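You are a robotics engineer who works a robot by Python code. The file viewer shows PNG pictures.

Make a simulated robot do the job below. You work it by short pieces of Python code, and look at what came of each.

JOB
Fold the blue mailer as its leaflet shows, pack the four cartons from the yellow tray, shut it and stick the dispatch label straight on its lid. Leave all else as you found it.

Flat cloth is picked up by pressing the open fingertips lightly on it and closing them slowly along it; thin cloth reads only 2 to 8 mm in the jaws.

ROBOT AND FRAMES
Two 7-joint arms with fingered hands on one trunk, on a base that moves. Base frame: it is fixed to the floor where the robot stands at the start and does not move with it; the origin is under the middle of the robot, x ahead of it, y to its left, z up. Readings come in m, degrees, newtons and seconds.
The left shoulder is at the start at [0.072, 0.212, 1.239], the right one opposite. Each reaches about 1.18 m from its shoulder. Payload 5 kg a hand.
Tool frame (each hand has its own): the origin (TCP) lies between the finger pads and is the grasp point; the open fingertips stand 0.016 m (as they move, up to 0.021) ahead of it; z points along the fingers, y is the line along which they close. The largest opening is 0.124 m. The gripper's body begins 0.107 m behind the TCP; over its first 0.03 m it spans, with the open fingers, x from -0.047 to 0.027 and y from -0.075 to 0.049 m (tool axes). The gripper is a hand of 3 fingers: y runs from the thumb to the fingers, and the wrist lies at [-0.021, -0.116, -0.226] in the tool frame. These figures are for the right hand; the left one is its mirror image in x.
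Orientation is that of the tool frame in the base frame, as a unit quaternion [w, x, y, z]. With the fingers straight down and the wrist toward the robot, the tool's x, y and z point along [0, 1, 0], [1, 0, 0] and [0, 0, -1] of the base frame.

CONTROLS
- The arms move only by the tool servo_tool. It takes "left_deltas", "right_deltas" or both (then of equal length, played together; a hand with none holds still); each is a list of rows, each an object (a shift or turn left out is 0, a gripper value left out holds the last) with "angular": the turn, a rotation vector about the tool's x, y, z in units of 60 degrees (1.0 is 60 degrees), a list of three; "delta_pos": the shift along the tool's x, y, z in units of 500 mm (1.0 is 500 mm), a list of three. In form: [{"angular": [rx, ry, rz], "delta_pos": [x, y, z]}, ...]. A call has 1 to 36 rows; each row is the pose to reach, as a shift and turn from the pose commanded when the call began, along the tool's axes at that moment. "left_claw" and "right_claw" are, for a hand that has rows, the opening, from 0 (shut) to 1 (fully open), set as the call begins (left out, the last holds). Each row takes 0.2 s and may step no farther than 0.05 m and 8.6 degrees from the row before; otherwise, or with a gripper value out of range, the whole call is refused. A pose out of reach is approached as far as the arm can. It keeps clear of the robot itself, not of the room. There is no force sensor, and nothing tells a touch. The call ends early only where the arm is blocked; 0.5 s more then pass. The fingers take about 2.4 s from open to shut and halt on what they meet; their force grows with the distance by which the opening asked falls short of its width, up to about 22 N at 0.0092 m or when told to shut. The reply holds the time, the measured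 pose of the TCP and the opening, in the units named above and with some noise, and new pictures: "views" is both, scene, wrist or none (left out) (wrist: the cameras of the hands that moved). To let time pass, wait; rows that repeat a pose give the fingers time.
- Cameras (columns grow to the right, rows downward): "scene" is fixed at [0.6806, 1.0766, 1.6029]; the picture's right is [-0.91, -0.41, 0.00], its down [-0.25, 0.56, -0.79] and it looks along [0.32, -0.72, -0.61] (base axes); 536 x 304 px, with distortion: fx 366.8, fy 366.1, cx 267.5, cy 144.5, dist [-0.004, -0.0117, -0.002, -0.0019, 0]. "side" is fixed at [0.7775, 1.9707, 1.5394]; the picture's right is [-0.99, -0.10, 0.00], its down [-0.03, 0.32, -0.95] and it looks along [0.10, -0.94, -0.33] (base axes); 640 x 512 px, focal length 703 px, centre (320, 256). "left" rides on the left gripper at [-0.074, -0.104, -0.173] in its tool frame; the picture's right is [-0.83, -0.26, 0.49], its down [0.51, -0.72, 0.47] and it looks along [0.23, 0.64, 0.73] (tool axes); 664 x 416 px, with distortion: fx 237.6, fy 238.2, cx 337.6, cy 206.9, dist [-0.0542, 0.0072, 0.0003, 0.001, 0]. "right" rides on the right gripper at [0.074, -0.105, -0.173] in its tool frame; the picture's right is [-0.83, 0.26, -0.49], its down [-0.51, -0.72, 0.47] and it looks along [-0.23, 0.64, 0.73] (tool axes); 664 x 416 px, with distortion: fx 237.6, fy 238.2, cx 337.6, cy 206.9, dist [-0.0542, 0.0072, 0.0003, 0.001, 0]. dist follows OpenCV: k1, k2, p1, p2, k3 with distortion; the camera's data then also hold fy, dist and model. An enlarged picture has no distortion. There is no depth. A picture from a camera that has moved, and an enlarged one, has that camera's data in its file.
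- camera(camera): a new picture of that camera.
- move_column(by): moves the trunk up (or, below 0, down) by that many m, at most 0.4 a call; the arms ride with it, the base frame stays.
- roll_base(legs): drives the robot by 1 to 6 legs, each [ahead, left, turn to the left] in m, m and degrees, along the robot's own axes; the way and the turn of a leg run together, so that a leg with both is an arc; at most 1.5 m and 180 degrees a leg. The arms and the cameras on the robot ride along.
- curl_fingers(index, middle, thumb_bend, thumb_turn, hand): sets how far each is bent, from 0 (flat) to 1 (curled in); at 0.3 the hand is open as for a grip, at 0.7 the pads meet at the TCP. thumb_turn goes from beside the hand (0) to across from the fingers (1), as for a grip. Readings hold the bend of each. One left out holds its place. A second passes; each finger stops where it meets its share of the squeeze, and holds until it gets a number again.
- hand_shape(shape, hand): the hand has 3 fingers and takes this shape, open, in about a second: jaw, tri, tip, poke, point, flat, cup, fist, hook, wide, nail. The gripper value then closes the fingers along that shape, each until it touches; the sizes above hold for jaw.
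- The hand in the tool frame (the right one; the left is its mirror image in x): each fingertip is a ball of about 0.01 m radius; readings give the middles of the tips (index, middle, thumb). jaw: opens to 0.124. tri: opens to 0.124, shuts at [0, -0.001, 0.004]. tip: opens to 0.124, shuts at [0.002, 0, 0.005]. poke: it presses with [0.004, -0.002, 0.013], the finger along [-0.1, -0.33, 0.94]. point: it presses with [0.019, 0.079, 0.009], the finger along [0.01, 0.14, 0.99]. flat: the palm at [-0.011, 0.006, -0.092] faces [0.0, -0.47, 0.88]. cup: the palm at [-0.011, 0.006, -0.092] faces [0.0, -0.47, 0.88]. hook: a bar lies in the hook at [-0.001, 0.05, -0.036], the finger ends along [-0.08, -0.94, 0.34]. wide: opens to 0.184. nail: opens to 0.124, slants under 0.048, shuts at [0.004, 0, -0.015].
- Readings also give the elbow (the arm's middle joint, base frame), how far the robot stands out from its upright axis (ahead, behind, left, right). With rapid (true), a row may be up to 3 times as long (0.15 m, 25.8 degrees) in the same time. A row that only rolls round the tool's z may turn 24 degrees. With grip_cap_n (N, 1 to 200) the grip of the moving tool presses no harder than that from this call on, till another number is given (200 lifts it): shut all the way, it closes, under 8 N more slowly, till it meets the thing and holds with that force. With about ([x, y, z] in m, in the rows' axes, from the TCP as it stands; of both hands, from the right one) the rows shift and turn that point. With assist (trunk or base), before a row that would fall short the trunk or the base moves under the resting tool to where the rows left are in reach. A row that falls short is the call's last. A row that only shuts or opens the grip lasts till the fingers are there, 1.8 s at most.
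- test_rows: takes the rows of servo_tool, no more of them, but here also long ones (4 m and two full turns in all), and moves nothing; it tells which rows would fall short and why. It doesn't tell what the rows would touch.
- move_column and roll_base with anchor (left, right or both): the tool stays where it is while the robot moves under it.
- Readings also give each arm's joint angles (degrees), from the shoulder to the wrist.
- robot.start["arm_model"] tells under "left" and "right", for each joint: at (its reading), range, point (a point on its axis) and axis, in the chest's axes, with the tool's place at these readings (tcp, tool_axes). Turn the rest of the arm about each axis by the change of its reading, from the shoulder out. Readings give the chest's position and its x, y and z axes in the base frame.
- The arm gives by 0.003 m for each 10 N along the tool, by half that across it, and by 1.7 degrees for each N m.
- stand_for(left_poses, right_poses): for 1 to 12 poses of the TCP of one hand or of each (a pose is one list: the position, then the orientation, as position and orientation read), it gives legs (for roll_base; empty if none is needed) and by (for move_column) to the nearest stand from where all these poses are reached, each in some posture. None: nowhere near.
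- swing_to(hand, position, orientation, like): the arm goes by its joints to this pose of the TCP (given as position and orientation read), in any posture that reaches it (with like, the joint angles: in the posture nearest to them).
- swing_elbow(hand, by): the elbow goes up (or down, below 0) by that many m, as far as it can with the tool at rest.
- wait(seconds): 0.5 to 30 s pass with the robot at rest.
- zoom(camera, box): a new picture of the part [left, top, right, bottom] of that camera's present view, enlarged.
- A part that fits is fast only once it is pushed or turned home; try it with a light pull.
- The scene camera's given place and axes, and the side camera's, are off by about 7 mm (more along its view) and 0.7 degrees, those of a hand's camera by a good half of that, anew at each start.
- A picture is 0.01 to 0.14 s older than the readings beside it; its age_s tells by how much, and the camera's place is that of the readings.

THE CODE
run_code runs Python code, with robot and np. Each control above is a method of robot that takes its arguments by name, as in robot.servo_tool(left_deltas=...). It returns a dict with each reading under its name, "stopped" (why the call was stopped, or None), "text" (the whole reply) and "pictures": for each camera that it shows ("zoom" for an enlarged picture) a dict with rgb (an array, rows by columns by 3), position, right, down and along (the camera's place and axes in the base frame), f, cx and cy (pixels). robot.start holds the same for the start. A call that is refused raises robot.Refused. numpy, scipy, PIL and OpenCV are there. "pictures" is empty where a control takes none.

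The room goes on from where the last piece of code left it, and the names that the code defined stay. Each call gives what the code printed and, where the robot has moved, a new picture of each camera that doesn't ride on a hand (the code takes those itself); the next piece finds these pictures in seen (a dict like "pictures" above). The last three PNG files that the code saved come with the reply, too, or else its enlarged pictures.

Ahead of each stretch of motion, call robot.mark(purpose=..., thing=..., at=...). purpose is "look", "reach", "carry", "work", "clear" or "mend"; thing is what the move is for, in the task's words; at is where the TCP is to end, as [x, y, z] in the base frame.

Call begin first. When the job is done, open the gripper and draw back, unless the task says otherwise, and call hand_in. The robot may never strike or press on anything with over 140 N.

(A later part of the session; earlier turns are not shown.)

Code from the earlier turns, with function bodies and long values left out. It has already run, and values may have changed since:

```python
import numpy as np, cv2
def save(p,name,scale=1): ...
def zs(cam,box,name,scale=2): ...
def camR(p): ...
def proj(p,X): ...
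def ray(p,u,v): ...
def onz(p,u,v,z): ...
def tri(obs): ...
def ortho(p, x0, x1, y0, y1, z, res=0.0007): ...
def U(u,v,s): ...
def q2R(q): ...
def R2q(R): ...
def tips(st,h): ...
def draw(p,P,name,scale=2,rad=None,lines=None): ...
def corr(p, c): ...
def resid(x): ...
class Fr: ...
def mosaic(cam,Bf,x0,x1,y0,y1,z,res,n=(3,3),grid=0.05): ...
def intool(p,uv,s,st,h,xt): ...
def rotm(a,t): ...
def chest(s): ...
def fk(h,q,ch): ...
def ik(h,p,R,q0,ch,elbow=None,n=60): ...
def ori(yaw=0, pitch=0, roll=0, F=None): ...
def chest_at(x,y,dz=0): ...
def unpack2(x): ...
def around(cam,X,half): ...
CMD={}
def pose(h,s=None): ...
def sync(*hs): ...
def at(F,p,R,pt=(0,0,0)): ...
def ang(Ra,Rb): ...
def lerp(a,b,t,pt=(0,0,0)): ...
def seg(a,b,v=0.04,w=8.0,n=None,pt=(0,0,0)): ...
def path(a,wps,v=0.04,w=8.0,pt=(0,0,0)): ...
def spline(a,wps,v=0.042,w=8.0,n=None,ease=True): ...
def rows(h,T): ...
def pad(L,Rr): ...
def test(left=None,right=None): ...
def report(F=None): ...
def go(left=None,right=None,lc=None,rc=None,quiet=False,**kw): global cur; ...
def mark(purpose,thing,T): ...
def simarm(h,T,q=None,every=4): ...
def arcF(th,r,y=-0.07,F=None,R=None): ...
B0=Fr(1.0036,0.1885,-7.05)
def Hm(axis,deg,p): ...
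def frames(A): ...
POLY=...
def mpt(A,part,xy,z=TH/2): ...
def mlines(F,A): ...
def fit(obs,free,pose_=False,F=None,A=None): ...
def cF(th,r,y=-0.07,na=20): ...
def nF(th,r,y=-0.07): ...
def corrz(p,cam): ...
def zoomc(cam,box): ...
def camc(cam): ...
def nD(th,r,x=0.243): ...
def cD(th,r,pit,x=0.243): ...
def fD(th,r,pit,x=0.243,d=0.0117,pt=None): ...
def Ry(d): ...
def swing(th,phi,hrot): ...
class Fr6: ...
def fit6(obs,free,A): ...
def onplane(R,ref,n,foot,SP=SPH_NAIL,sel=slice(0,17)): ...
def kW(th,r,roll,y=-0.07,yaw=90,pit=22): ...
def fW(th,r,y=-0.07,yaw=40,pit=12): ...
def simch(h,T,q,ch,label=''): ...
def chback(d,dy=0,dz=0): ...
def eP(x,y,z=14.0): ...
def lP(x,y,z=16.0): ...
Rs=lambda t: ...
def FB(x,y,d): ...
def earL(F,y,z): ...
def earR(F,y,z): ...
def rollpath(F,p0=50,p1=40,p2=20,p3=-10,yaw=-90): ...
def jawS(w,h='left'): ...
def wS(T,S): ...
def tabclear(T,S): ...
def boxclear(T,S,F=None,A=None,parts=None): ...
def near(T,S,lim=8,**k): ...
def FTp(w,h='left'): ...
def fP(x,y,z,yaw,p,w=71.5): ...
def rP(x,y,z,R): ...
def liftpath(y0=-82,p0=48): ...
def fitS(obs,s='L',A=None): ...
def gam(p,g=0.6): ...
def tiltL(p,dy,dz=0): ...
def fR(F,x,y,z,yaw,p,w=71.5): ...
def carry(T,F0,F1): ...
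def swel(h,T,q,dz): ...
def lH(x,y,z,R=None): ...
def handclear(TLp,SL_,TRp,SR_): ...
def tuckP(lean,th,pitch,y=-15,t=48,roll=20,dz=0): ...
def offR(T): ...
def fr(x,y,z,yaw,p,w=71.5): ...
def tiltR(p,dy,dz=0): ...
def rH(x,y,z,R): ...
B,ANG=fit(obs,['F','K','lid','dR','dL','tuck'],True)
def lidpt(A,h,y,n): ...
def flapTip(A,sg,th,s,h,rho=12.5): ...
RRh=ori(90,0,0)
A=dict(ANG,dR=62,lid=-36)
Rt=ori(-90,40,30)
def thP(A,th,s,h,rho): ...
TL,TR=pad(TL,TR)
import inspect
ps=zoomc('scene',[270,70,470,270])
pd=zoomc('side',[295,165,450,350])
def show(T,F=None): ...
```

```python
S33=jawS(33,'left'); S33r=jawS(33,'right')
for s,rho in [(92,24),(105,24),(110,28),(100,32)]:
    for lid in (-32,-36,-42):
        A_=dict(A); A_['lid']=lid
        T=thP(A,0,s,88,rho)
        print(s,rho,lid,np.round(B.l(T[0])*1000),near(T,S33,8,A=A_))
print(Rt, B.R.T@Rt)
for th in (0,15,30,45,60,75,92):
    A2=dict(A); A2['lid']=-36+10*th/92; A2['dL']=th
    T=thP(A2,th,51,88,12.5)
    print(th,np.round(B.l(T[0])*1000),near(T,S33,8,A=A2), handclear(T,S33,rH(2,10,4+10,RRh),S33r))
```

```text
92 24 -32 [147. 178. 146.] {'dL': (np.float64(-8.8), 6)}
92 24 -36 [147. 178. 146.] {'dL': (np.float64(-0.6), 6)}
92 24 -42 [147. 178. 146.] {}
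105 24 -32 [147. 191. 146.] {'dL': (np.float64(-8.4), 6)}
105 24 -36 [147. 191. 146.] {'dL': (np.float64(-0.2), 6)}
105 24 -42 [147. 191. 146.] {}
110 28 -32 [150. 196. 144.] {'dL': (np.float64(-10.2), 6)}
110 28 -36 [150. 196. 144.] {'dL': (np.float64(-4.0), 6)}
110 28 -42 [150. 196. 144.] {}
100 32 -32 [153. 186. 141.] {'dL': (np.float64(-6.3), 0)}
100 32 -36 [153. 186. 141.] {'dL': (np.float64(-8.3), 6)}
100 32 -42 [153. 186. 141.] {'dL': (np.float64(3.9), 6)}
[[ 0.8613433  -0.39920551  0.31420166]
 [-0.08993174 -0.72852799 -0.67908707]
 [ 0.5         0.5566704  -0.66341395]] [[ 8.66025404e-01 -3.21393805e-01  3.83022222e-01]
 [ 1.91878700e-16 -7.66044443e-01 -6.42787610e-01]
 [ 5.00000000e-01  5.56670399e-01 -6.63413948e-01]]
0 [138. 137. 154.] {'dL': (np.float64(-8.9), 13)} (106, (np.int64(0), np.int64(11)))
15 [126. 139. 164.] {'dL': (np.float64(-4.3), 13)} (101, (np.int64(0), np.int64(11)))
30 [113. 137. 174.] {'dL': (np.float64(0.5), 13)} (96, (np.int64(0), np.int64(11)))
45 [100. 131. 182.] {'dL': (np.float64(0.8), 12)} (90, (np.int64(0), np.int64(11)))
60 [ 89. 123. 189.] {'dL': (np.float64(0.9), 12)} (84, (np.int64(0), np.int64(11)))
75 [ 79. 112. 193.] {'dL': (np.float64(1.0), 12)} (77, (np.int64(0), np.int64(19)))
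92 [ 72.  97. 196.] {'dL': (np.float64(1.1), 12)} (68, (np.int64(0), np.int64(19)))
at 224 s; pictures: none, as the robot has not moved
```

```python
TH48=np.array([0,-0.048,0.003]); S48=jawS(48,'left')
def thP2(A,th,s,h,rho): return at(B,flapTip(A,1,th,s,h,rho),Rt,TH48)
for th in (0,15,30,45,60,75,92):
    A2=dict(A); A2['lid']=-36+10*th/92; A2['dL']=th
    T=thP2(A2,th,51,88,12.5)
    print(th,np.round(B.l(T[0])*1000),near(T,S48,15,A=A2), handclear(T,S48,rH(2,10,4+10,RRh),S33r))
pre=(B.w(np.array([0.132,0.218,0.160])),Rt)
for lid in (-28,-32,-36,-42):
    A_=dict(A); A_['lid']=lid
    print(lid,near(pre,S33,25,A=A_),near(pre,S48,25,A=A_))
TLn=TL[:10]+spline(TL[9],[TL[10],(B.w(np.array([0.030,0.216,0.156])),TL[11][1]),(B.w(np.array([0.070,0.226,0.161])),TL[13][1]),pre],n=8)
show(TLn)
for i,T in enumerate(TLn):
    A_=dict(A); A_['lid']=-32
    print(i,near(T,S33,15,A=A_),handclear(T,S33,TR[i],S33r)[0])
print(test(TLn,TR))
```

```text
0 [134. 126. 162.] {'dL': (np.float64(-12.0), 13)} (96, (np.int64(0), np.int64(19)))
15 [121. 127. 172.] {'dL': (np.float64(-7.6), 13)} (92, (np.int64(0), np.int64(19)))
30 [108. 125. 182.] {'dL': (np.float64(-2.8), 13)} (88, (np.int64(0), np.int64(19)))
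45 [ 96. 120. 190.] {'dL': (np.float64(0.8), 12)} (84, (np.int64(0), np.int64(19)))
60 [ 84. 111. 197.] {'dL': (np.float64(0.8), 12)} (79, (np.int64(0), np.int64(19)))
75 [ 75. 100. 201.] {'dL': (np.float64(0.8), 12)} (74, (np.int64(0), np.int64(21)))
92 [ 67.  85. 204.] {'dL': (np.float64(0.8), 12)} (63, (np.int64(0), np.int64(21)))
-28 {'dL': (np.float64(10.8), 6)} {'dL': (np.float64(12.8), 6)}
-32 {'dL': (np.float64(17.2), 6)} {'dL': (np.float64(21.4), 6)}
-36 {'dL': (np.float64(24.4), 6)} {}
-42 {} {}
0 [ 1.8 20.7  8.5] z [ 0.  0. -1.] y [-0.11 -0.99  0.  ]
1 [ 1.8 20.7  8.5] z [ 0.  0. -1.] y [-0.11 -0.99  0.  ]
2 [ 1.8 20.7  8.5] z [ 0.  0. -1.] y [-0.11 -0.99  0.  ]
3 [ 1.9 20.2 25.9] z [ 0.  0. -1.] y [-0.11 -0.99  0.  ]
4 [ 2.  20.3 59.8] z [ 0.  0. -1.] y [-0.11 -0.99  0.  ]
5 [ 0.8 32.  95.7] z [ 0.  0. -1.] y [-0.11 -0.99  0.  ]
6 [ -1.   52.  112.2] z [ 0.02 -0.03 -1.  ] y [-0.1  -0.99  0.03]
7 [ -3.3  85.7 120.2] z [ 0.05 -0.08 -1.  ] y [-0.07 -0.99  0.08]
8 [ -5.1 124.2 126.2] z [ 0.08 -0.13 -0.99] y [-0.04 -0.99  0.13]
9 [ -5.  156.7 133.8] z [ 0.11 -0.19 -0.97] y [-0.02 -0.98  0.19]
10 [ -2.6 170.7 138.6] z [ 0.14 -0.23 -0.96] y [-0.04 -0.97  0.23]
11 [  8.2 195.1 147.6] z [ 0.18 -0.3  -0.94] y [-0.06 -0.95  0.29]
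12 [ 28.3 215.3 155.6] z [ 0.22 -0.37 -0.9 ] y [-0.09 -0.93  0.36]
13 [ 46.7 221.5 159.1] z [ 0.26 -0.44 -0.86] y [-0.14 -0.9   0.42]
14 [ 65.5 225.5 160.9] z [ 0.3  -0.5  -0.81] y [-0.18 -0.86  0.47]
15 [ 89. 226. 161.] z [ 0.34 -0.56 -0.76] y [-0.23 -0.83  0.51]
16 [116.7 221.5 160.5] z [ 0.37 -0.62 -0.7 ] y [-0.29 -0.79  0.54]
17 [132. 218. 160.] z [ 0.38 -0.64 -0.66] y [-0.32 -0.77  0.56]
0 {'base': (np.float64(-8.9), 0)} 139
1 {'base': (np.float64(-8.9), 0)} 148
2 {'base': (np.float64(-8.9), 0)} 159
3 {'base': (np.float64(8.5), 0)} 149
4 {} 138
5 {} 135
6 {} 146
7 {} 147
8 {} 144
9 {} 143
10 {} 122
11 {} 115
12 {} 114
13 {} 119
14 {} 129
15 {} 141
16 {} 151
17 {} 158
every row is in reach
left fingertips at the last pose, as now bent (base frame): [[0.894, 0.511, 1.021], [0.914, 0.509, 1.033], [0.926, 0.558, 0.989]]
right fingertips at the last pose, as now bent (base frame): [[0.757, 0.377, 0.853], [0.78, 0.373, 0.853], [0.758, 0.309, 0.855]]
{'stopped': None, 'text': 'every row is in reach\nleft fingertips at the last pose, as now bent (base frame): [[0.894, 0.511, 1.021], [0.914, 0.509, 1.033], [0.926, 0.558, 0.989]]\nright fingertips at the last pose, as now bent (base frame): [[0.757, 0.377, 0.853], [0.78, 0.373, 0.853], [0.758, 0.309, 0.855]]', 'every row is in reach': '', 'left fingertips at the last pose, as now bent (base frame)': [[0.894, 0.511, 1.021], [0.914, 0.509, 1.033], [0.926, 0.558, 0.989]], 'right fingertips at the last pose, as now bent (base frame)': [[0.757, 0.377, 0.853], [0.78, 0.373, 0.853], [0.758, 0.309, 0.855]], 'pictures': {}}
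at 224 s; pictures: scene, side
```

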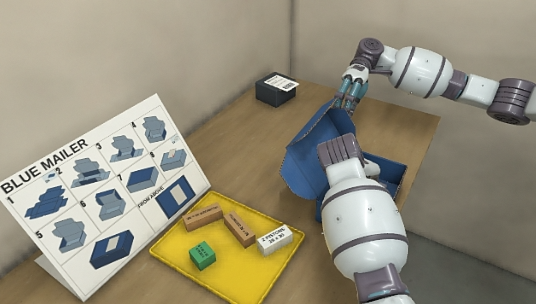

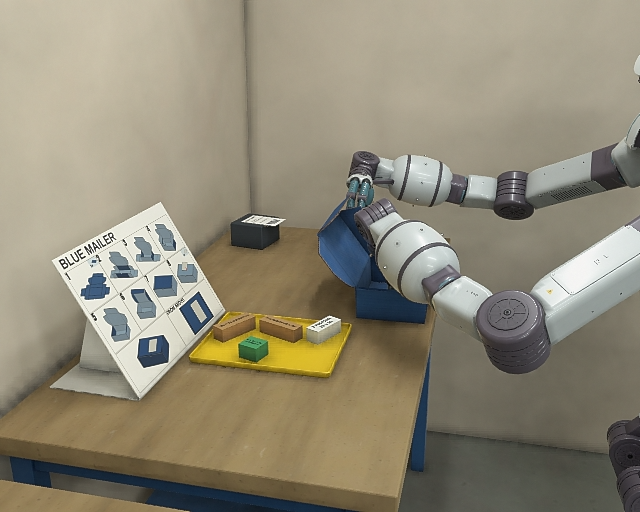

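```python
mark('reach','left dust flap of the blue mailer',TLn[-1])
go(TLn,TR)
ps=zoomc('scene',[270,70,470,270]); pd=zoomc('side',[295,165,450,350])
ANG['lid']=-36; ANG['dR']=60
draw(ps,[B.w(np.zeros(3))], 'a.png', scale=2, lines=mlines(B,ANG)); draw(pd,[B.w(np.zeros(3))], 'b.png', scale=2, lines=mlines(B,ANG))
pl=camc('left'); draw(pl,[B.w(np.zeros(3))], 'c.png', scale=2, lines=mlines(B,ANG))
```

```text
left tcp [131.1 219.3 160.2] err [-0.9  1.3  0.2] 0.3 gap 0.0466 [0.55, 0.55, 0.55, 1.0] q [ 71  37 -25  79 118 -74 -97] elbow(B0) [-0.59  0.64  0.13]
   tips [[116.5, 190.8, 171.6], [137.3, 192.2, 182.9], [144.7, 242.8, 138.8]] tool [[-7.1, 32.8, 5.2], [16.6, 31.4, 4.9], [1.1, -34.3, 4.2]]
right tcp [ 3.2 13.6 19.2] err [ 1.2  3.6 11.2] 0.4 gap 0.0457 [0.56, 0.56, 0.55, 1.0] q [ 84  34 -60  95  87 -73 -42] elbow(B0) [-0.54 -0.3   0.17]
   tips [[-6.3, 45.4, 13.2], [19.1, 45.2, 13.7], [3.1, -19.9, 14.9]] tool [[9.6, 31.8, 5.9], [-15.8, 31.7, 5.5], [0.0, -33.5, 4.4]]
t 229.3 chest [-0.909  0.156  0.399] stopped None
at 229 s; pictures: scene, side, a.png, b.png, c.png
```

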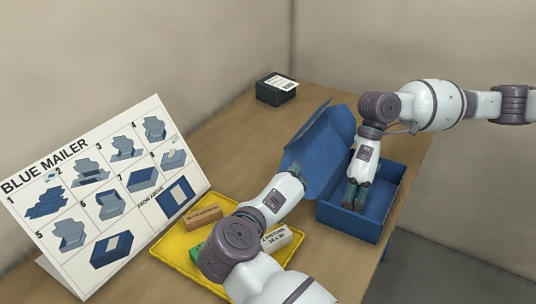

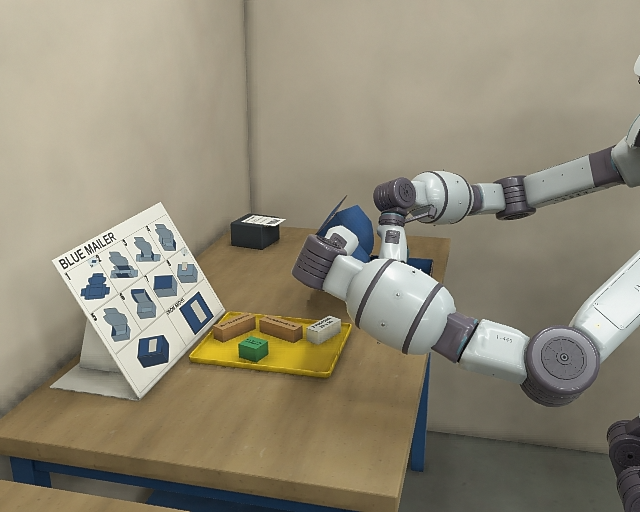

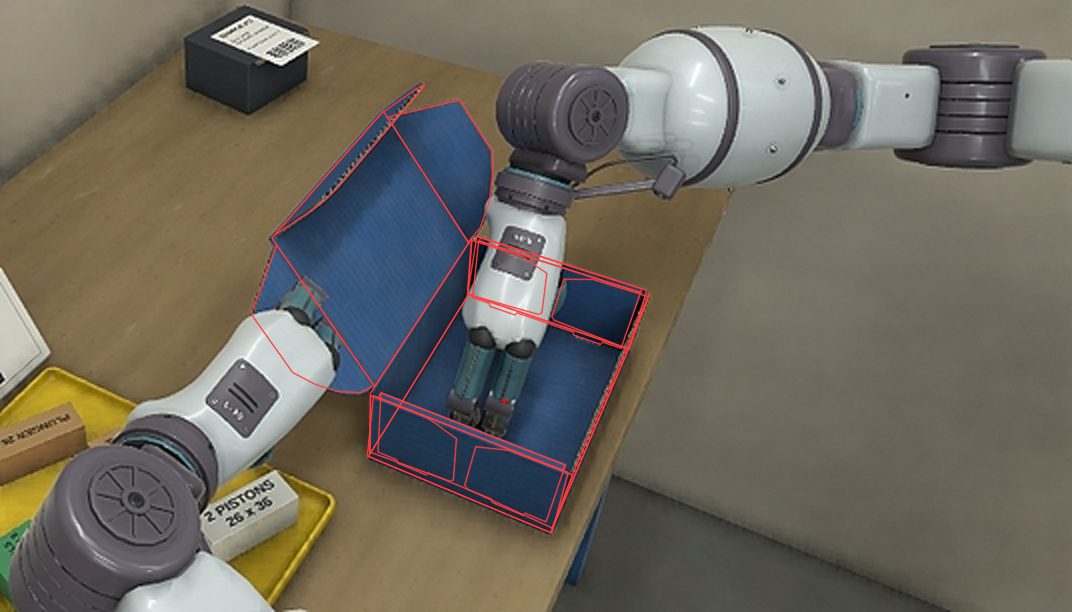

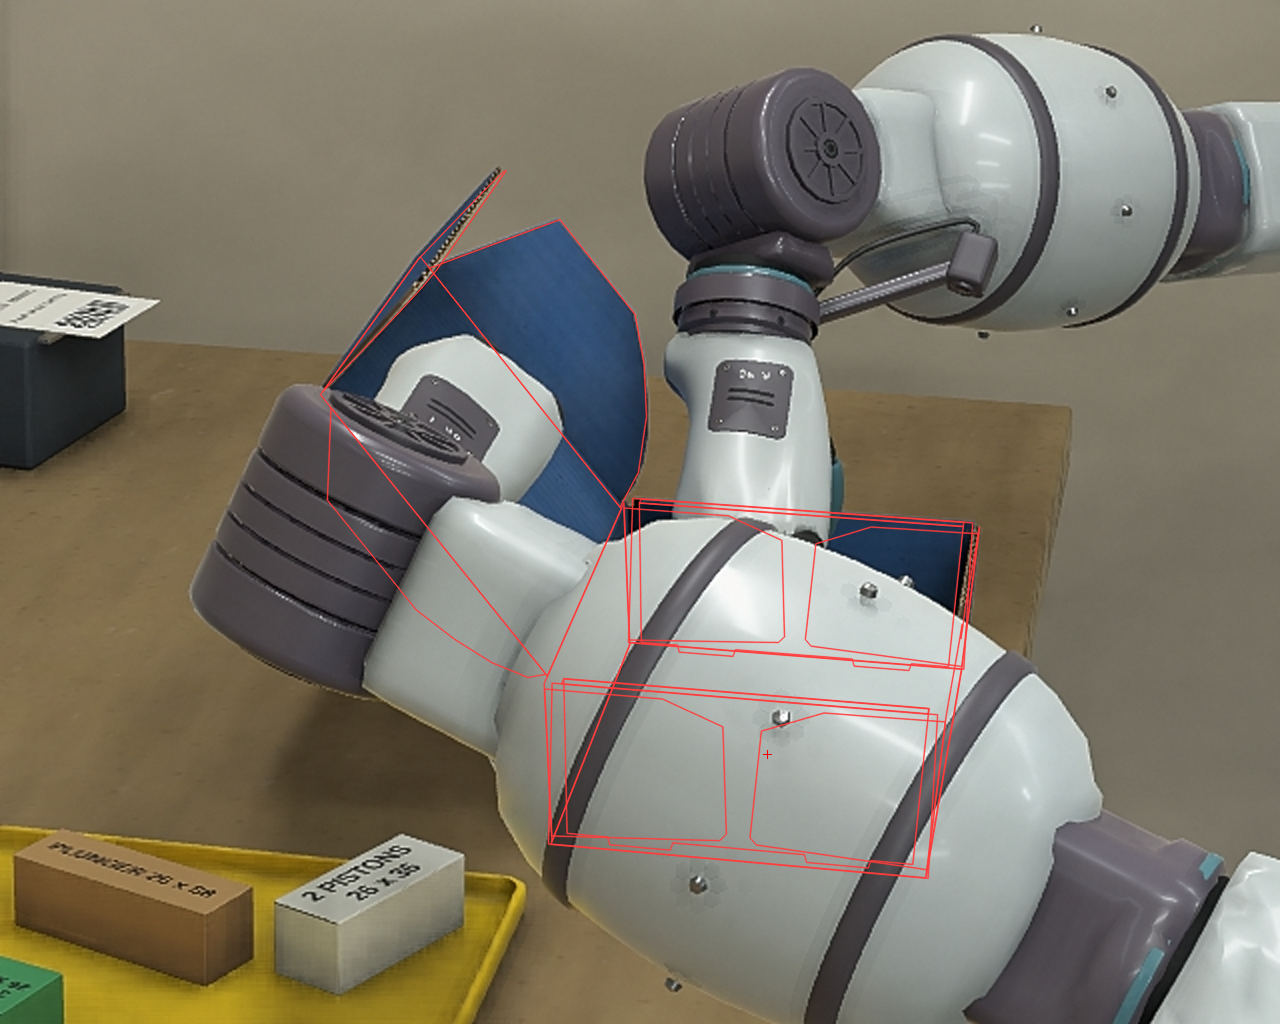

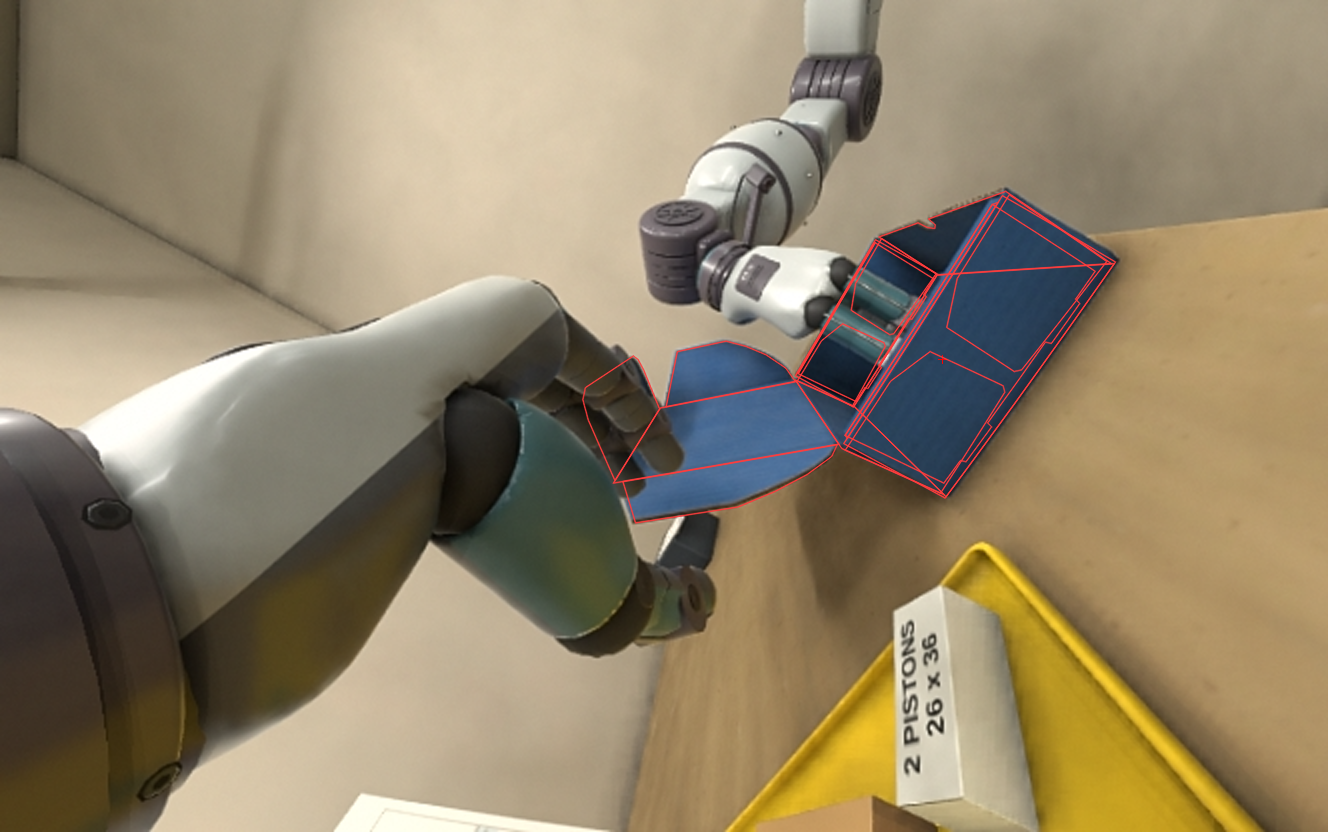

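```python
A=dict(ANG)
def Ath(th,lid): 
    a=dict(ANG); a['lid']=lid; a['dL']=th; return a
keys=[(0,-36,75,25),(0,-36,54,22),(0,-30,50,15),(15,-27,49,13),(35,-27,48,12.5),(55,-27,48,12.5),(75,-28,48,12.5),(86,-28,48,12.5),(93,-28,48,12.5)]
W=[thP2(Ath(th,l),th,s,88,r) for th,l,s,r in keys]
TL=[CMD['left']]+spline(CMD['left'],W,v=0.022)
show(TL)
for T in TL: print(near(T,S48,12,A=Ath(0,-36)), handclear(T,S48,pose('right'),S33r)[0])
simarm('left',TL,every=3)
```

```text
0 [132. 218. 160.] z [ 0.38 -0.64 -0.66] y [-0.32 -0.77  0.56]
1 [134.8 207.4 157.9] z [ 0.38 -0.64 -0.66] y [-0.32 -0.77  0.56]
2 [138.9 186.1 155.1] z [ 0.38 -0.64 -0.66] y [-0.32 -0.77  0.56]
3 [141.7 165.  154. ] z [ 0.38 -0.64 -0.66] y [-0.32 -0.77  0.56]
4 [143.6 143.  154. ] z [ 0.38 -0.64 -0.66] y [-0.32 -0.77  0.56]
5 [137.7 126.8 158.8] z [ 0.38 -0.64 -0.66] y [-0.32 -0.77  0.56]
6 [120.2 125.1 173.3] z [ 0.38 -0.64 -0.66] y [-0.32 -0.77  0.56]
7 [101.9 122.6 184.4] z [ 0.38 -0.64 -0.66] y [-0.32 -0.77  0.56]
8 [ 85.5 112.7 194.1] z [ 0.38 -0.64 -0.66] y [-0.32 -0.77  0.56]
9 [ 75.7  94.9 200.9] z [ 0.38 -0.64 -0.66] y [-0.32 -0.77  0.56]
10 [ 72.9  84.6 202.6] z [ 0.38 -0.64 -0.66] y [-0.32 -0.77  0.56]
{} 143
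{} 136
{} 123
{} 113
{'dL': (np.float64(9.0), 13)} 104
{'dL': (np.float64(-8.1), 13)} 95
{'dL': (np.float64(-6.4), 12)} 88
{} 82
{} 76
{} 66
{} 60
0 [ 71.  37. -25.  79. 118. -74. -97.] 0.0 elbow [-0.59  0.64  0.13] fore [-0.34  0.6   0.21]
3 [ 73.  34. -27.  79. 116. -71. -95.] 0.0 elbow [-0.57  0.61  0.13] fore [-0.32  0.55  0.2 ]
6 [ 72.  33. -29.  85. 114. -67. -90.] 0.0 elbow [-0.57  0.61  0.12] fore [-0.34  0.53  0.21]
9 [ 71.  35. -29.  95. 111. -63. -83.] 0.0 elbow [-0.59  0.62  0.12] fore [-0.37  0.51  0.23]
10 [ 71.  35. -30.  96. 111. -62. -82.] 0.0 elbow [-0.58  0.62  0.12] fore [-0.37  0.51  0.23]
at 229 s; pictures: none, as the robot has not moved
```

```python
TL=spline(CMD['left'],W[:2],n=3,ease=False)+spline(W[1],W[2:],n=10)
mark('work','left dust flap of the blue mailer',TL[-1])
go(TL,None,lc=0.6)
ps=zoomc('scene',[270,70,470,270]); pd=zoomc('side',[295,165,450,350])
a=Ath(92,-28)
draw(ps,[B.w(np.zeros(3))], 'a.png', scale=2, lines=mlines(B,a)); draw(pd,[B.w(np.zeros(3))], 'b.png', scale=2, lines=mlines(B,a))
pl=camc('left'); draw(pl,[B.w(np.zeros(3))], 'c.png', scale=2, lines=mlines(B,a))
```

```text
left tcp [ 71.4  88.1 204.3] err [-1.5  3.5  1.7] 0.2 gap 0.0765 [0.46, 0.46, 0.44, 0.99] q [ 70  35 -29  96 110 -62 -82] elbow(B0) [-0.59  0.62  0.12]
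   tips [[51.2, 48.2, 223.3], [72.7, 48.5, 235.5], [88.7, 122.9, 174.5]] tool [[-7.9, 47.7, 5.3], [16.9, 47.2, 5.2], [-0.1, -48.8, 4.0]]
right tcp [ 3.3 14.1 19.1] err [ 1.3  4.1 11.1] 0.5 gap 0.0465 [0.56, 0.56, 0.55, 1.0] q [ 84  34 -60  95  87 -73 -42] elbow(B0) [-0.54 -0.3   0.18]
   tips [[-4.8, 46.2, 14.9], [19.3, 45.7, 13.6], [3.7, -19.7, 16.5]] tool [[8.3, 32.0, 4.0], [-15.8, 31.7, 5.5], [-0.5, -33.8, 2.7]]
t 232.4 chest [-0.908  0.156  0.4  ] stopped None
at 233 s; pictures: scene, side, a.png, b.png, c.png
```

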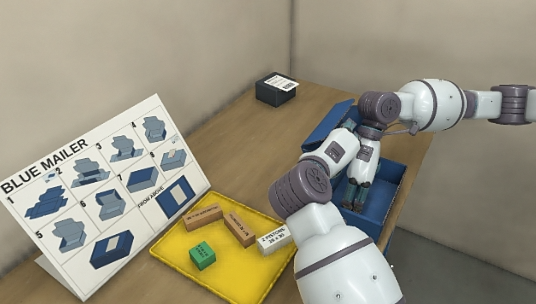

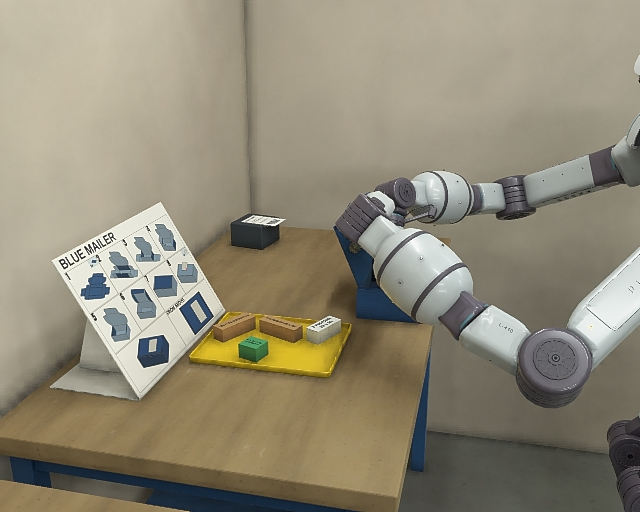

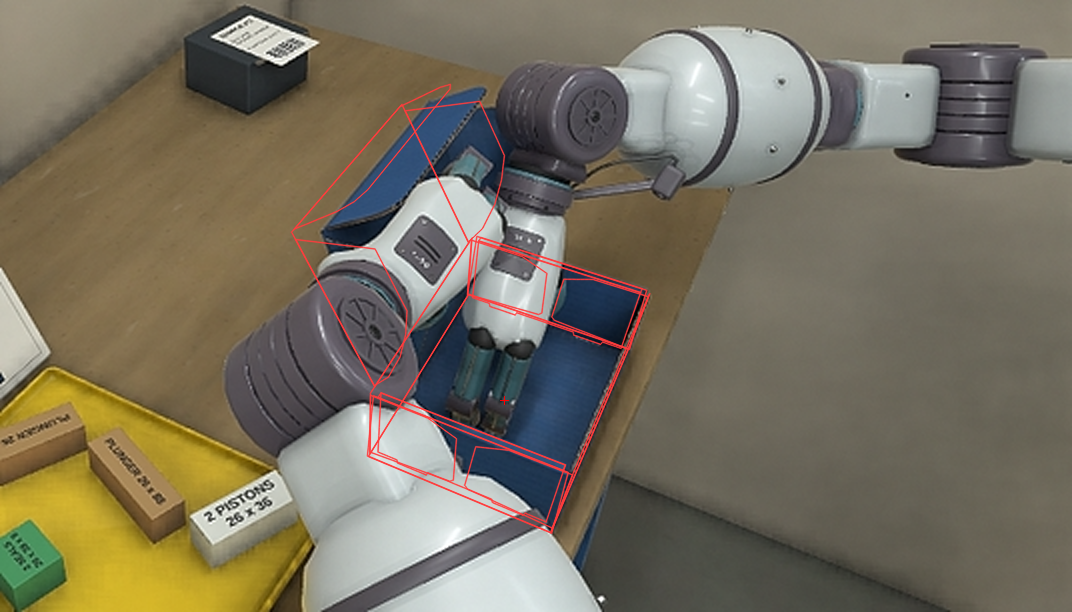

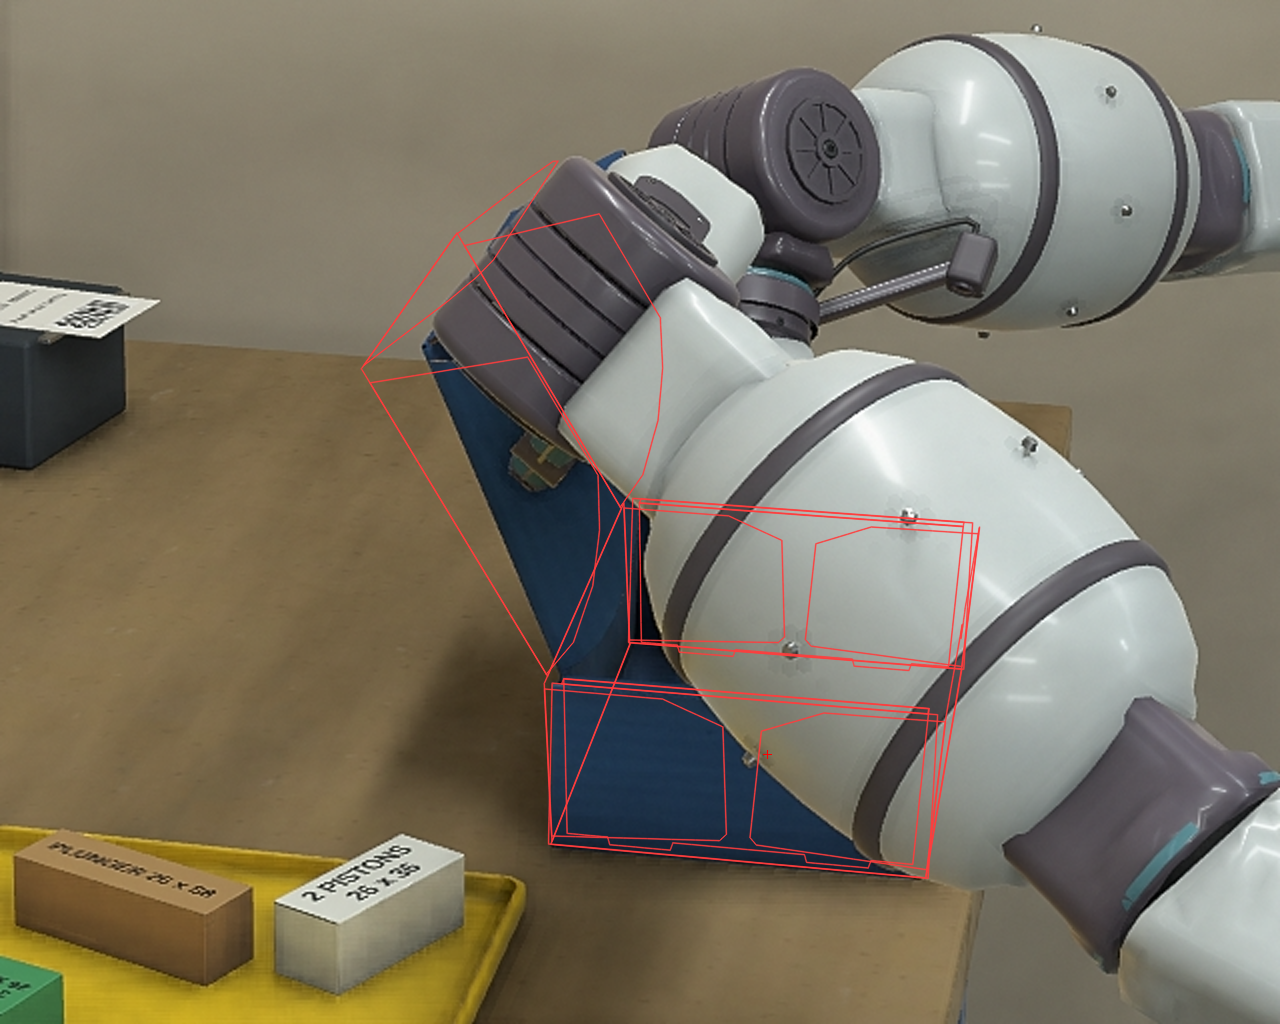

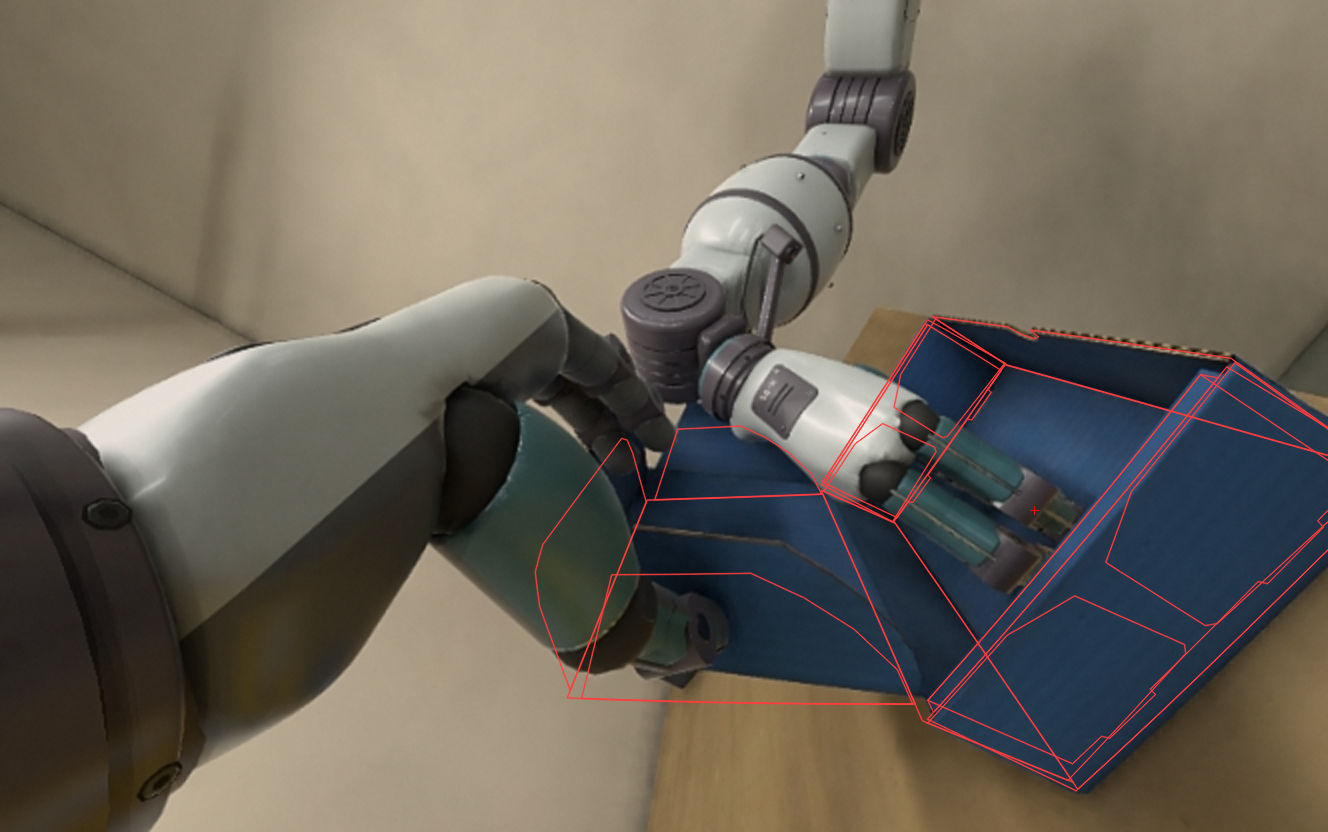

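```python
ANG.update(lid=-18,dL=90)
obs=[(pd,(424,348),2,'lid',(306,109.5)),(ps,(325,228),2,'lid',(306,109.5)),(pl,(785,541),2,'dL',(219,173.5)),(ps,(487,89),2,'tuck',(367,-99))]
r=fit(obs,['lid','dL','tuck'])
print(r)
```

```text
{'lid': np.float64(-16.7), 'dL': np.float64(95.3), 'tuck': np.float64(80.0)} pose(B0) [-261.4  112.3    0. ] 1.09 res mm [ 0.6 -2.6 -1.4  0.5 -0.8  0.2  0.4 -0.2]
(<Fr object at 0x7f8406f7a330>, {'F': np.float64(86.56351497369609), 'K': np.float64(86.17403233401711), 'lid': np.float64(-16.6719939363566), 'tuck': np.float64(79.99923566604897), 'dL': np.float64(95.2970690613595), 'dR': 60, 'eFL': 90, 'eFR': 90, 'eKL': 90, 'eKR': 90, 'sL': 90, 'sR': 90, 'aL': 90, 'aR': 90, 'bL': 90, 'bR': 90})
at 233 s; pictures: none, as the robot has not moved
```

```python
CART={'plunger1':[62.4,389.6,98,31,60.9,35],'plunger2':[-39.8,373.4,98,31,-22.3,35],'pistons':[-134.6,358,82,32.5,64.8,35],'seals':[-12.2,482.8,43,45,-18.5,35]}
def cbox(c,F=None,z0=3):
    F=F or B0
    x,y,L,Wd,a,zt=c; a=np.radians(a); u=np.array([np.cos(a),np.sin(a)]); v=np.array([-u[1],u[0]])
    cs=[np.array([x,y])+sx*L/2*u+sy*Wd/2*v for sx,sy in [(1,1),(-1,1),(-1,-1),(1,-1)]]
    top=[F.w(np.array([p[0],p[1],zt])/1000) for p in cs]; bot=[F.w(np.array([p[0],p[1],z0])/1000) for p in cs]
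    return [np.array(top+top[:1]),np.array(bot+bot[:1])]+[np.array([t,b]) for t,b in zip(top,bot)]
LL=sum([cbox(c) for c in CART.values()],[])
p1=zoomc('scene',[170,190,310,280]); p2=zoomc('side',[200,290,360,380])
draw(p1,[B.w(np.zeros(3))],'a.png',scale=2,lines=LL); draw(p2,[B.w(np.zeros(3))],'b.png',scale=2,lines=LL)
```

```text
at 233 s; pictures: a.png, b.png
```

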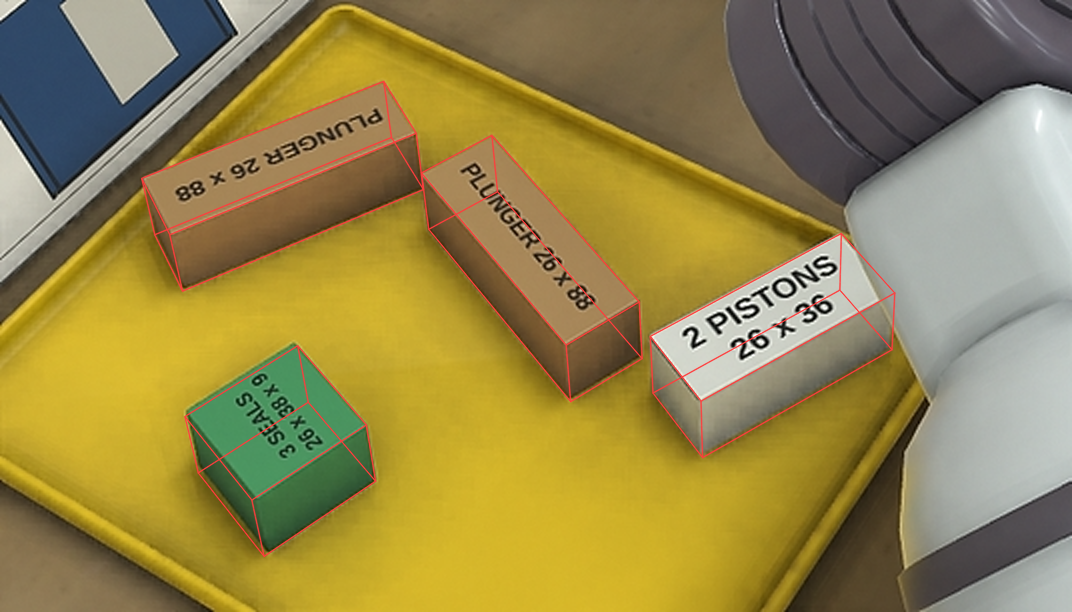

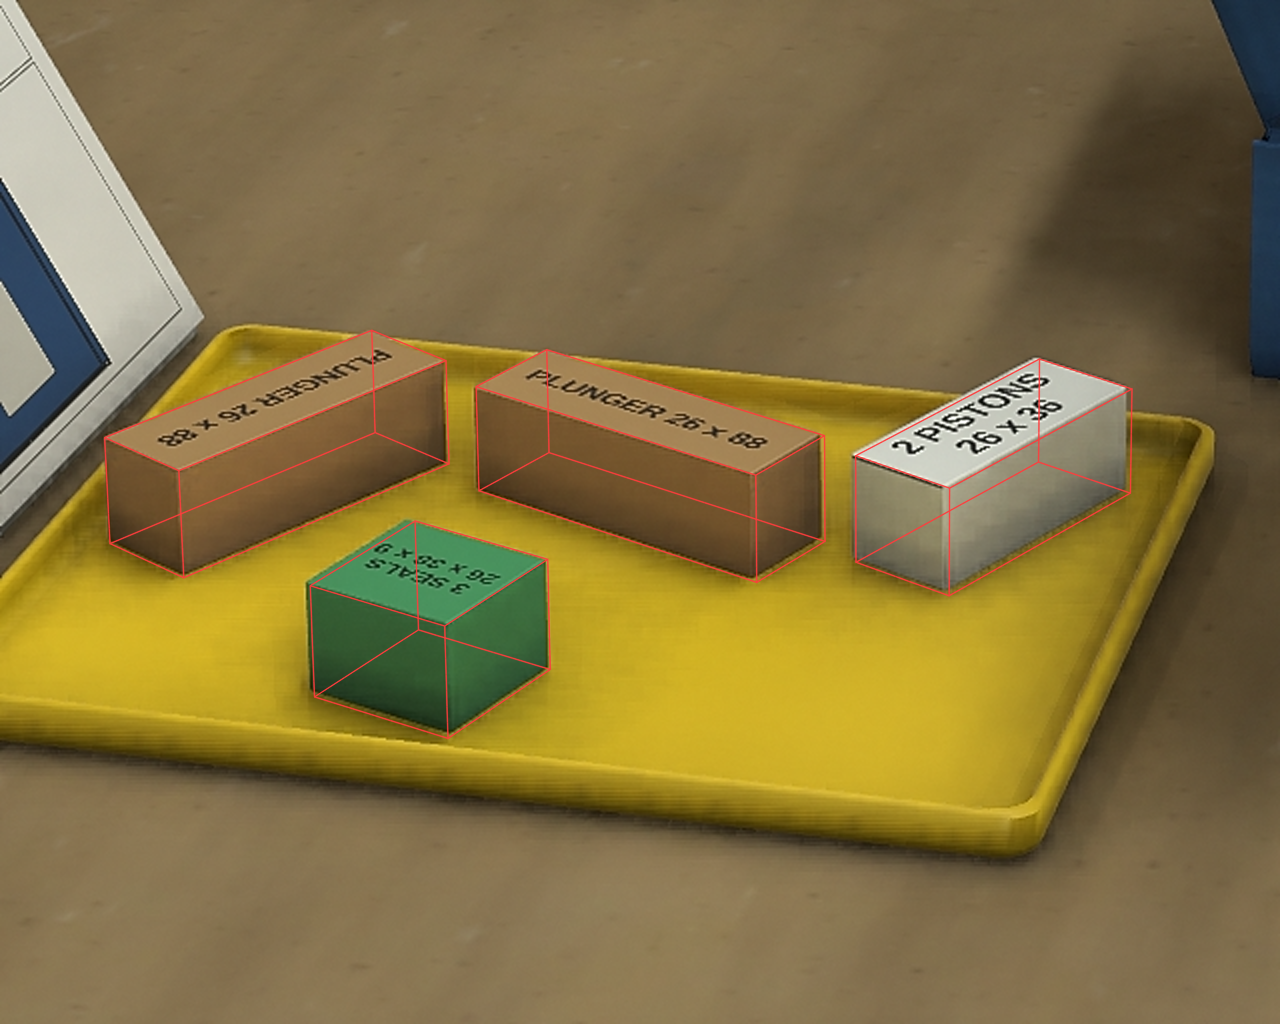

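```python
def sph(T,S):
    P=wS(T,S); return P
print(wS(CMD['left'],S33).shape, S33.shape)
def cartclear(T,S,carts,F=None,z0=3):
    F=F or B0; P=wS(T,S); out={}
    for k,c in carts.items():
        x,y,L,Wd,a,zt=c; a=np.radians(a); u=np.array([np.cos(a),np.sin(a)]); v=np.array([-u[1],u[0]])
        d=[]
        for s in P:
            q=F.l(s[:3])*1000; e=q[:2]-[x,y]
            dd=np.array([abs(e@u)-L/2,abs(e@v)-Wd/2,q[2]-zt])
            d.append((np.linalg.norm(np.maximum(dd,0))+min(dd.max(),0))-s[3]*1000)
        out[k]=(round(min(d),1),int(np.argmin(d)))
    return out
def leafclear(T,S):
    P=wS(T,S); d=[]
    for s in P:
        q=B0.l(s[:3])*1000
        dn=(126+q[2]*np.tan(np.radians(25))-q[0])*np.cos(np.radians(25)); dy=275-q[1]; dz=q[2]-265
        dd=np.array([dn,dy,dz]); d.append(np.linalg.norm(np.maximum(dd,0))+min(dd.max(),0)-s[3]*1000)
    return round(min(d)),int(np.argmin(d))
def P_(x,y,z,R,F=None): return ((F or B).w(np.array([x,y,z])/1000),R)
GX=np.array([0.002,0,0])
def grasp(c,yaw,z=22): return at(B0,np.array([c[0],c[1],z])/1000,ori(yaw,0,0,B0),GX)
G1=grasp(CART['plunger1'],60.9-90)
def up(T,dz): return (T[0]+np.array([0,0,dz/1000]),T[1])
W=[P_(60,108,203,Rt),P_(40,150,200,Rt),P_(55,215,190,ori(-75,28,22)),P_(170,265,150,ori(-52,12,10)),P_(290,272,100,ori(-34,2,2)),up(G1,42),up(G1,15),G1]
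TL=spline(CMD['left'],W,v=0.040)
S36=jawS(37,'left')
for T in TL:
    print(np.round(B.l(T[0])*1000),near(T,S48,15,A=dict(ANG,lid=-18,dL=62)),near(T,S48,15,A=dict(ANG,lid=-26,dL=62)),{k:v for k,v in cartclear(T,S36,CART).items() if v[0]<20},leafclear(T,S36))
simarm('left',TL,every=3)
RW=ori(40,10,0)
Wr=[rH(2,10,30,RRh),rH(2,5,85,RRh),rH(0,-30,125,RRh),P_(0,-130,165,ori(75,5,0)),P_(40,-235,200,RW)]
TR=spline(CMD['right'],Wr,v=0.040)
for T in TR: print(np.round(B.l(T[0])*1000),near(T,S33r,15,A=dict(ANG,lid=-18,dL=62)))
simarm('right',TR,every=3)
```

```text
(25, 3) (25, 4)
Traceback (most recent call last):
  File "code142", line 32, in <module>
    print(np.round(B.l(T[0])*1000),near(T,S48,15,A=dict(ANG,lid=-18,dL=62)),near(T,S48,15,A=dict(ANG,lid=-26,dL=62)),{k:v for k,v in cartclear(T,S36,CART).items() if v[0]<20},leafclear(T,S36))
                                                                                                                                     ~~~~~~~~~^^^^^^^^^^^^
  File "code142", line 13, in cartclear
    d.append((np.linalg.norm(np.maximum(dd,0))+min(dd.max(),0))-s[3]*1000)
                                                                ~^^^
IndexError: index 3 is out of bounds for axis 0 with size 3
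at 233 s; pictures: none, as the robot has not moved
```

```python
def cartclear(T,S,carts,F=None,z0=3):
    F=F or B0; P=wS(T,S); out={}
    for k,c in carts.items():
        x,y,L,Wd,a,zt=c; a=np.radians(a); u=np.array([np.cos(a),np.sin(a)]); v=np.array([-u[1],u[0]])
        d=[]
        for s,r in zip(P,S[:,3]):
            q=F.l(s)*1000; e=q[:2]-[x,y]
            dd=np.array([abs(e@u)-L/2,abs(e@v)-Wd/2,q[2]-zt])
            d.append((np.linalg.norm(np.maximum(dd,0))+min(dd.max(),0))-r*1000)
        out[k]=(round(float(min(d)),1),int(np.argmin(d)))
    return out
def leafclear(T,S):
    P=wS(T,S); d=[]
    for s,r in zip(P,S[:,3]):
        q=B0.l(s)*1000
        dn=(126+q[2]*np.tan(np.radians(25))-q[0])*np.cos(np.radians(25)); dy=275-q[1]; dz=q[2]-265
        dd=np.array([dn,dy,dz]); d.append(np.linalg.norm(np.maximum(dd,0))+min(dd.max(),0)-r*1000)
    return round(min(d)),int(np.argmin(d))
def nr(T,S,lim=15,**k): return {a:(float(b[0]),b[1]) for a,b in near(T,S,lim,**k).items()}
for T in TL:
    print(np.round(B.l(T[0])*1000),nr(T,S48,15,A=dict(ANG,lid=-18,dL=62)),nr(T,S48,15,A=dict(ANG,lid=-26,dL=62)),{k:v for k,v in cartclear(T,S36,CART).items() if v[0]<20},leafclear(T,S36))
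simarm('left',TL,every=3)
RW=ori(40,10,0)
Wr=[rH(2,10,30,RRh),rH(2,5,85,RRh),rH(0,-30,125,RRh),P_(0,-130,165,ori(75,5,0)),P_(40,-235,200,RW)]
TR=spline(CMD['right'],Wr,v=0.040)
for T in TR: print(np.round(B.l(T[0])*1000),nr(T,S33r,15,A=dict(ANG,lid=-18,dL=62)))
simarm('right',TR,every=3)
print(np.round(S33*1000))
```

```text
[ 63. 102. 203.] {'tuck': (14.7, 6), 'dL': (-7.3, 12)} {'dL': (-10.2, 12)} {} (351, 12)
[ 44. 138. 201.] {} {} {} (368, 12)
[ 39. 166. 198.] {} {} {} (373, 12)
[ 43. 189. 196.] {} {} {} (374, 12)
[ 51. 208. 192.] {} {} {} (371, 12)
[ 62. 222. 187.] {} {} {} (355, 6)
[ 83. 237. 180.] {} {} {} (328, 6)
[113. 250. 170.] {} {} {} (293, 6)
[145. 261. 159.] {} {} {} (254, 6)
[178. 266. 147.] {} {} {} (216, 6)
[214. 269. 135.] {} {} {} (176, 6)
[252. 271. 120.] {} {} {} (132, 6)
[287. 272. 102.] {} {} {} (91, 6)
[322. 270.  77.] {} {} {} (49, 6)
[328. 269.  42.] {} {} {'plunger1': (11.3, 12)} (28, 6)
[328. 269.  22.] {} {} {'plunger1': (11.0, 12)} (19, 6)
0 [ 69.  36. -28.  97. 111. -63. -82.] 0.0 elbow [-0.6   0.63  0.12] fore [-0.38  0.52  0.23]
3 [ 65.  47. -26. 104. 108. -58. -71.] 0.0 elbow [-0.65  0.7   0.14] fore [-0.43  0.59  0.25]
6 [ 71.  52. -33. 104.  90. -55. -44.] 0.0 elbow [-0.64  0.73  0.19] fore [-0.43  0.6   0.28]
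9 [ 82.  45. -42.  90.  73. -62. -24.] 0.0 elbow [-0.58  0.68  0.21] fore [-0.35  0.57  0.29]
12 [ 92.  32. -47.  63.  64. -66. -15.] 0.0 elbow [-0.49  0.59  0.23] fore [-0.24  0.52  0.29]
15 [ 93.  24. -48.  46.  64. -60. -19.] 0.0 elbow [-0.47  0.53  0.23] fore [-0.2   0.49  0.24]
[ 2. 10. 27.] {'base': (9.6, 0), 'tuck': (5.3, 23)}
[ 2.  8. 66.] {}
[  2.   0. 101.] {}
[  0. -29. 128.] {}
[ -1. -63. 144.] {}
[  -1. -102.  156.] {}
[   0. -134.  167.] {}
[   5. -162.  176.] {}
[  12. -187.  184.] {}
[  22. -209.  192.] {}
[  33. -227.  198.] {}
[  40. -235.  200.] {}
0 [ 84.  34. -59.  95.  88. -73. -42.] 0.0 elbow [-0.54 -0.31  0.18] fore [-0.36 -0.12  0.22]
3 [ 89.  38. -56.  98.  94. -80. -40.] 0.0 elbow [-0.54 -0.33  0.23] fore [-0.36 -0.15  0.3 ]
6 [ 86.  51. -48. 103.  96. -74. -32.] 0.0 elbow [-0.61 -0.41  0.24] fore [-0.41 -0.26  0.33]
9 [ 83.  59. -45. 107.  89. -64. -15.] 0.0 elbow [-0.66 -0.46  0.26] fore [-0.45 -0.32  0.34]
11 [ 83.  61. -45. 107.  82. -61.  -4.] 0.0 elbow [-0.68 -0.47  0.27] fore [-0.46 -0.33  0.35]
[[  -9.   33.    5.   10.]
 [  -9.   40.  -13.   12.]
 [  -9.   46.  -28.   10.]
 [  -9.   52.  -43.   12.]
 [ -11.   46.  -72.   11.]
 [ -11.   40. -100.   14.]
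 [  16.   33.    5.   10.]
 [  16.   40.  -13.   12.]
 [  16.   46.  -28.   10.]
 [  16.   52.  -43.   12.]
 [  14.   46.  -72.   11.]
 [  14.   40. -100.   14.]
 [  -0.  -33.    3.   10.]
 [  -0.  -39.  -17.   12.]
 [  -0.  -45.  -37.   11.]
 [  -2.  -51.  -57.   16.]
 [  -2.  -42.  -80.   19.]
 [  -2.  -40. -100.   21.]
 [ -10.   10. -112.   20.]
 [  16.   10. -112.   20.]
 [  -8.  -30. -135.   22.]
 [  22.  -30. -135.   25.]
 [  10.  -72. -170.   38.]
 [  21. -116. -226.   58.]
 [ -74. -110. -183.   22.]]
at 233 s; pictures: none, as the robot has not moved
```

```python
TL=spline(CMD['left'],W,v=0.036)
Wr=[rH(0,10,30,RRh),rH(-8,5,85,RRh),rH(-10,-30,125,RRh),P_(-8,-130,160,ori(75,5,0)),P_(20,-215,185,ori(50,10,0))]
TR=spline(CMD['right'],Wr,v=0.036)
print(len(TL),len(TR))
mark('reach','plunger carton',TL[-1])
go(TL,TR,lc=0.44)
ps=zoomc('scene',[270,70,470,270]); pd=zoomc('side',[295,165,450,350])
a=dict(ANG,lid=-24,dL=62)
draw(ps,[B.w(np.zeros(3))], 'a.png', scale=2, lines=mlines(B,a)); draw(pd,[B.w(np.zeros(3))], 'b.png', scale=2, lines=mlines(B,a))
pl=camc('left'); draw(pl,[B.w(np.zeros(3))], 'c.png', scale=2, lines=LL)
```

```text
17 11
left tcp [331.9 272.   25.1] err [3.9 2.6 3.1] 0.5 gap 0.055 [0.53, 0.54, 0.51, 1.0] q [ 93  24 -47  46  63 -60 -20] elbow(B0) [-0.47  0.53  0.23]
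   tips [[359.2, 247.2, 19.9], [371.6, 268.0, 21.3], [297.8, 291.5, 22.0]] tool [[-7.8, 36.0, 5.4], [16.4, 36.3, 4.1], [-0.3, -39.3, 2.8]]
right tcp [  22.1 -213.9  187.9] err [2.1 1.1 2.9] 0.2 gap 0.0465 [0.55, 0.55, 0.55, 1.0] q [ 81  60 -44 107  89 -62 -15] elbow(B0) [-0.67 -0.46  0.26]
   tips [[36.6, -183.9, 188.7], [55.7, -198.6, 188.4], [1.5, -239.5, 179.3]] tool [[8.2, 32.0, 4.8], [-15.9, 32.9, 5.4], [-0.5, -33.8, 2.7]]
t 236.5 chest [-0.908  0.155  0.4  ] stopped None
at 236 s; pictures: scene, side, a.png, b.png, c.png
```

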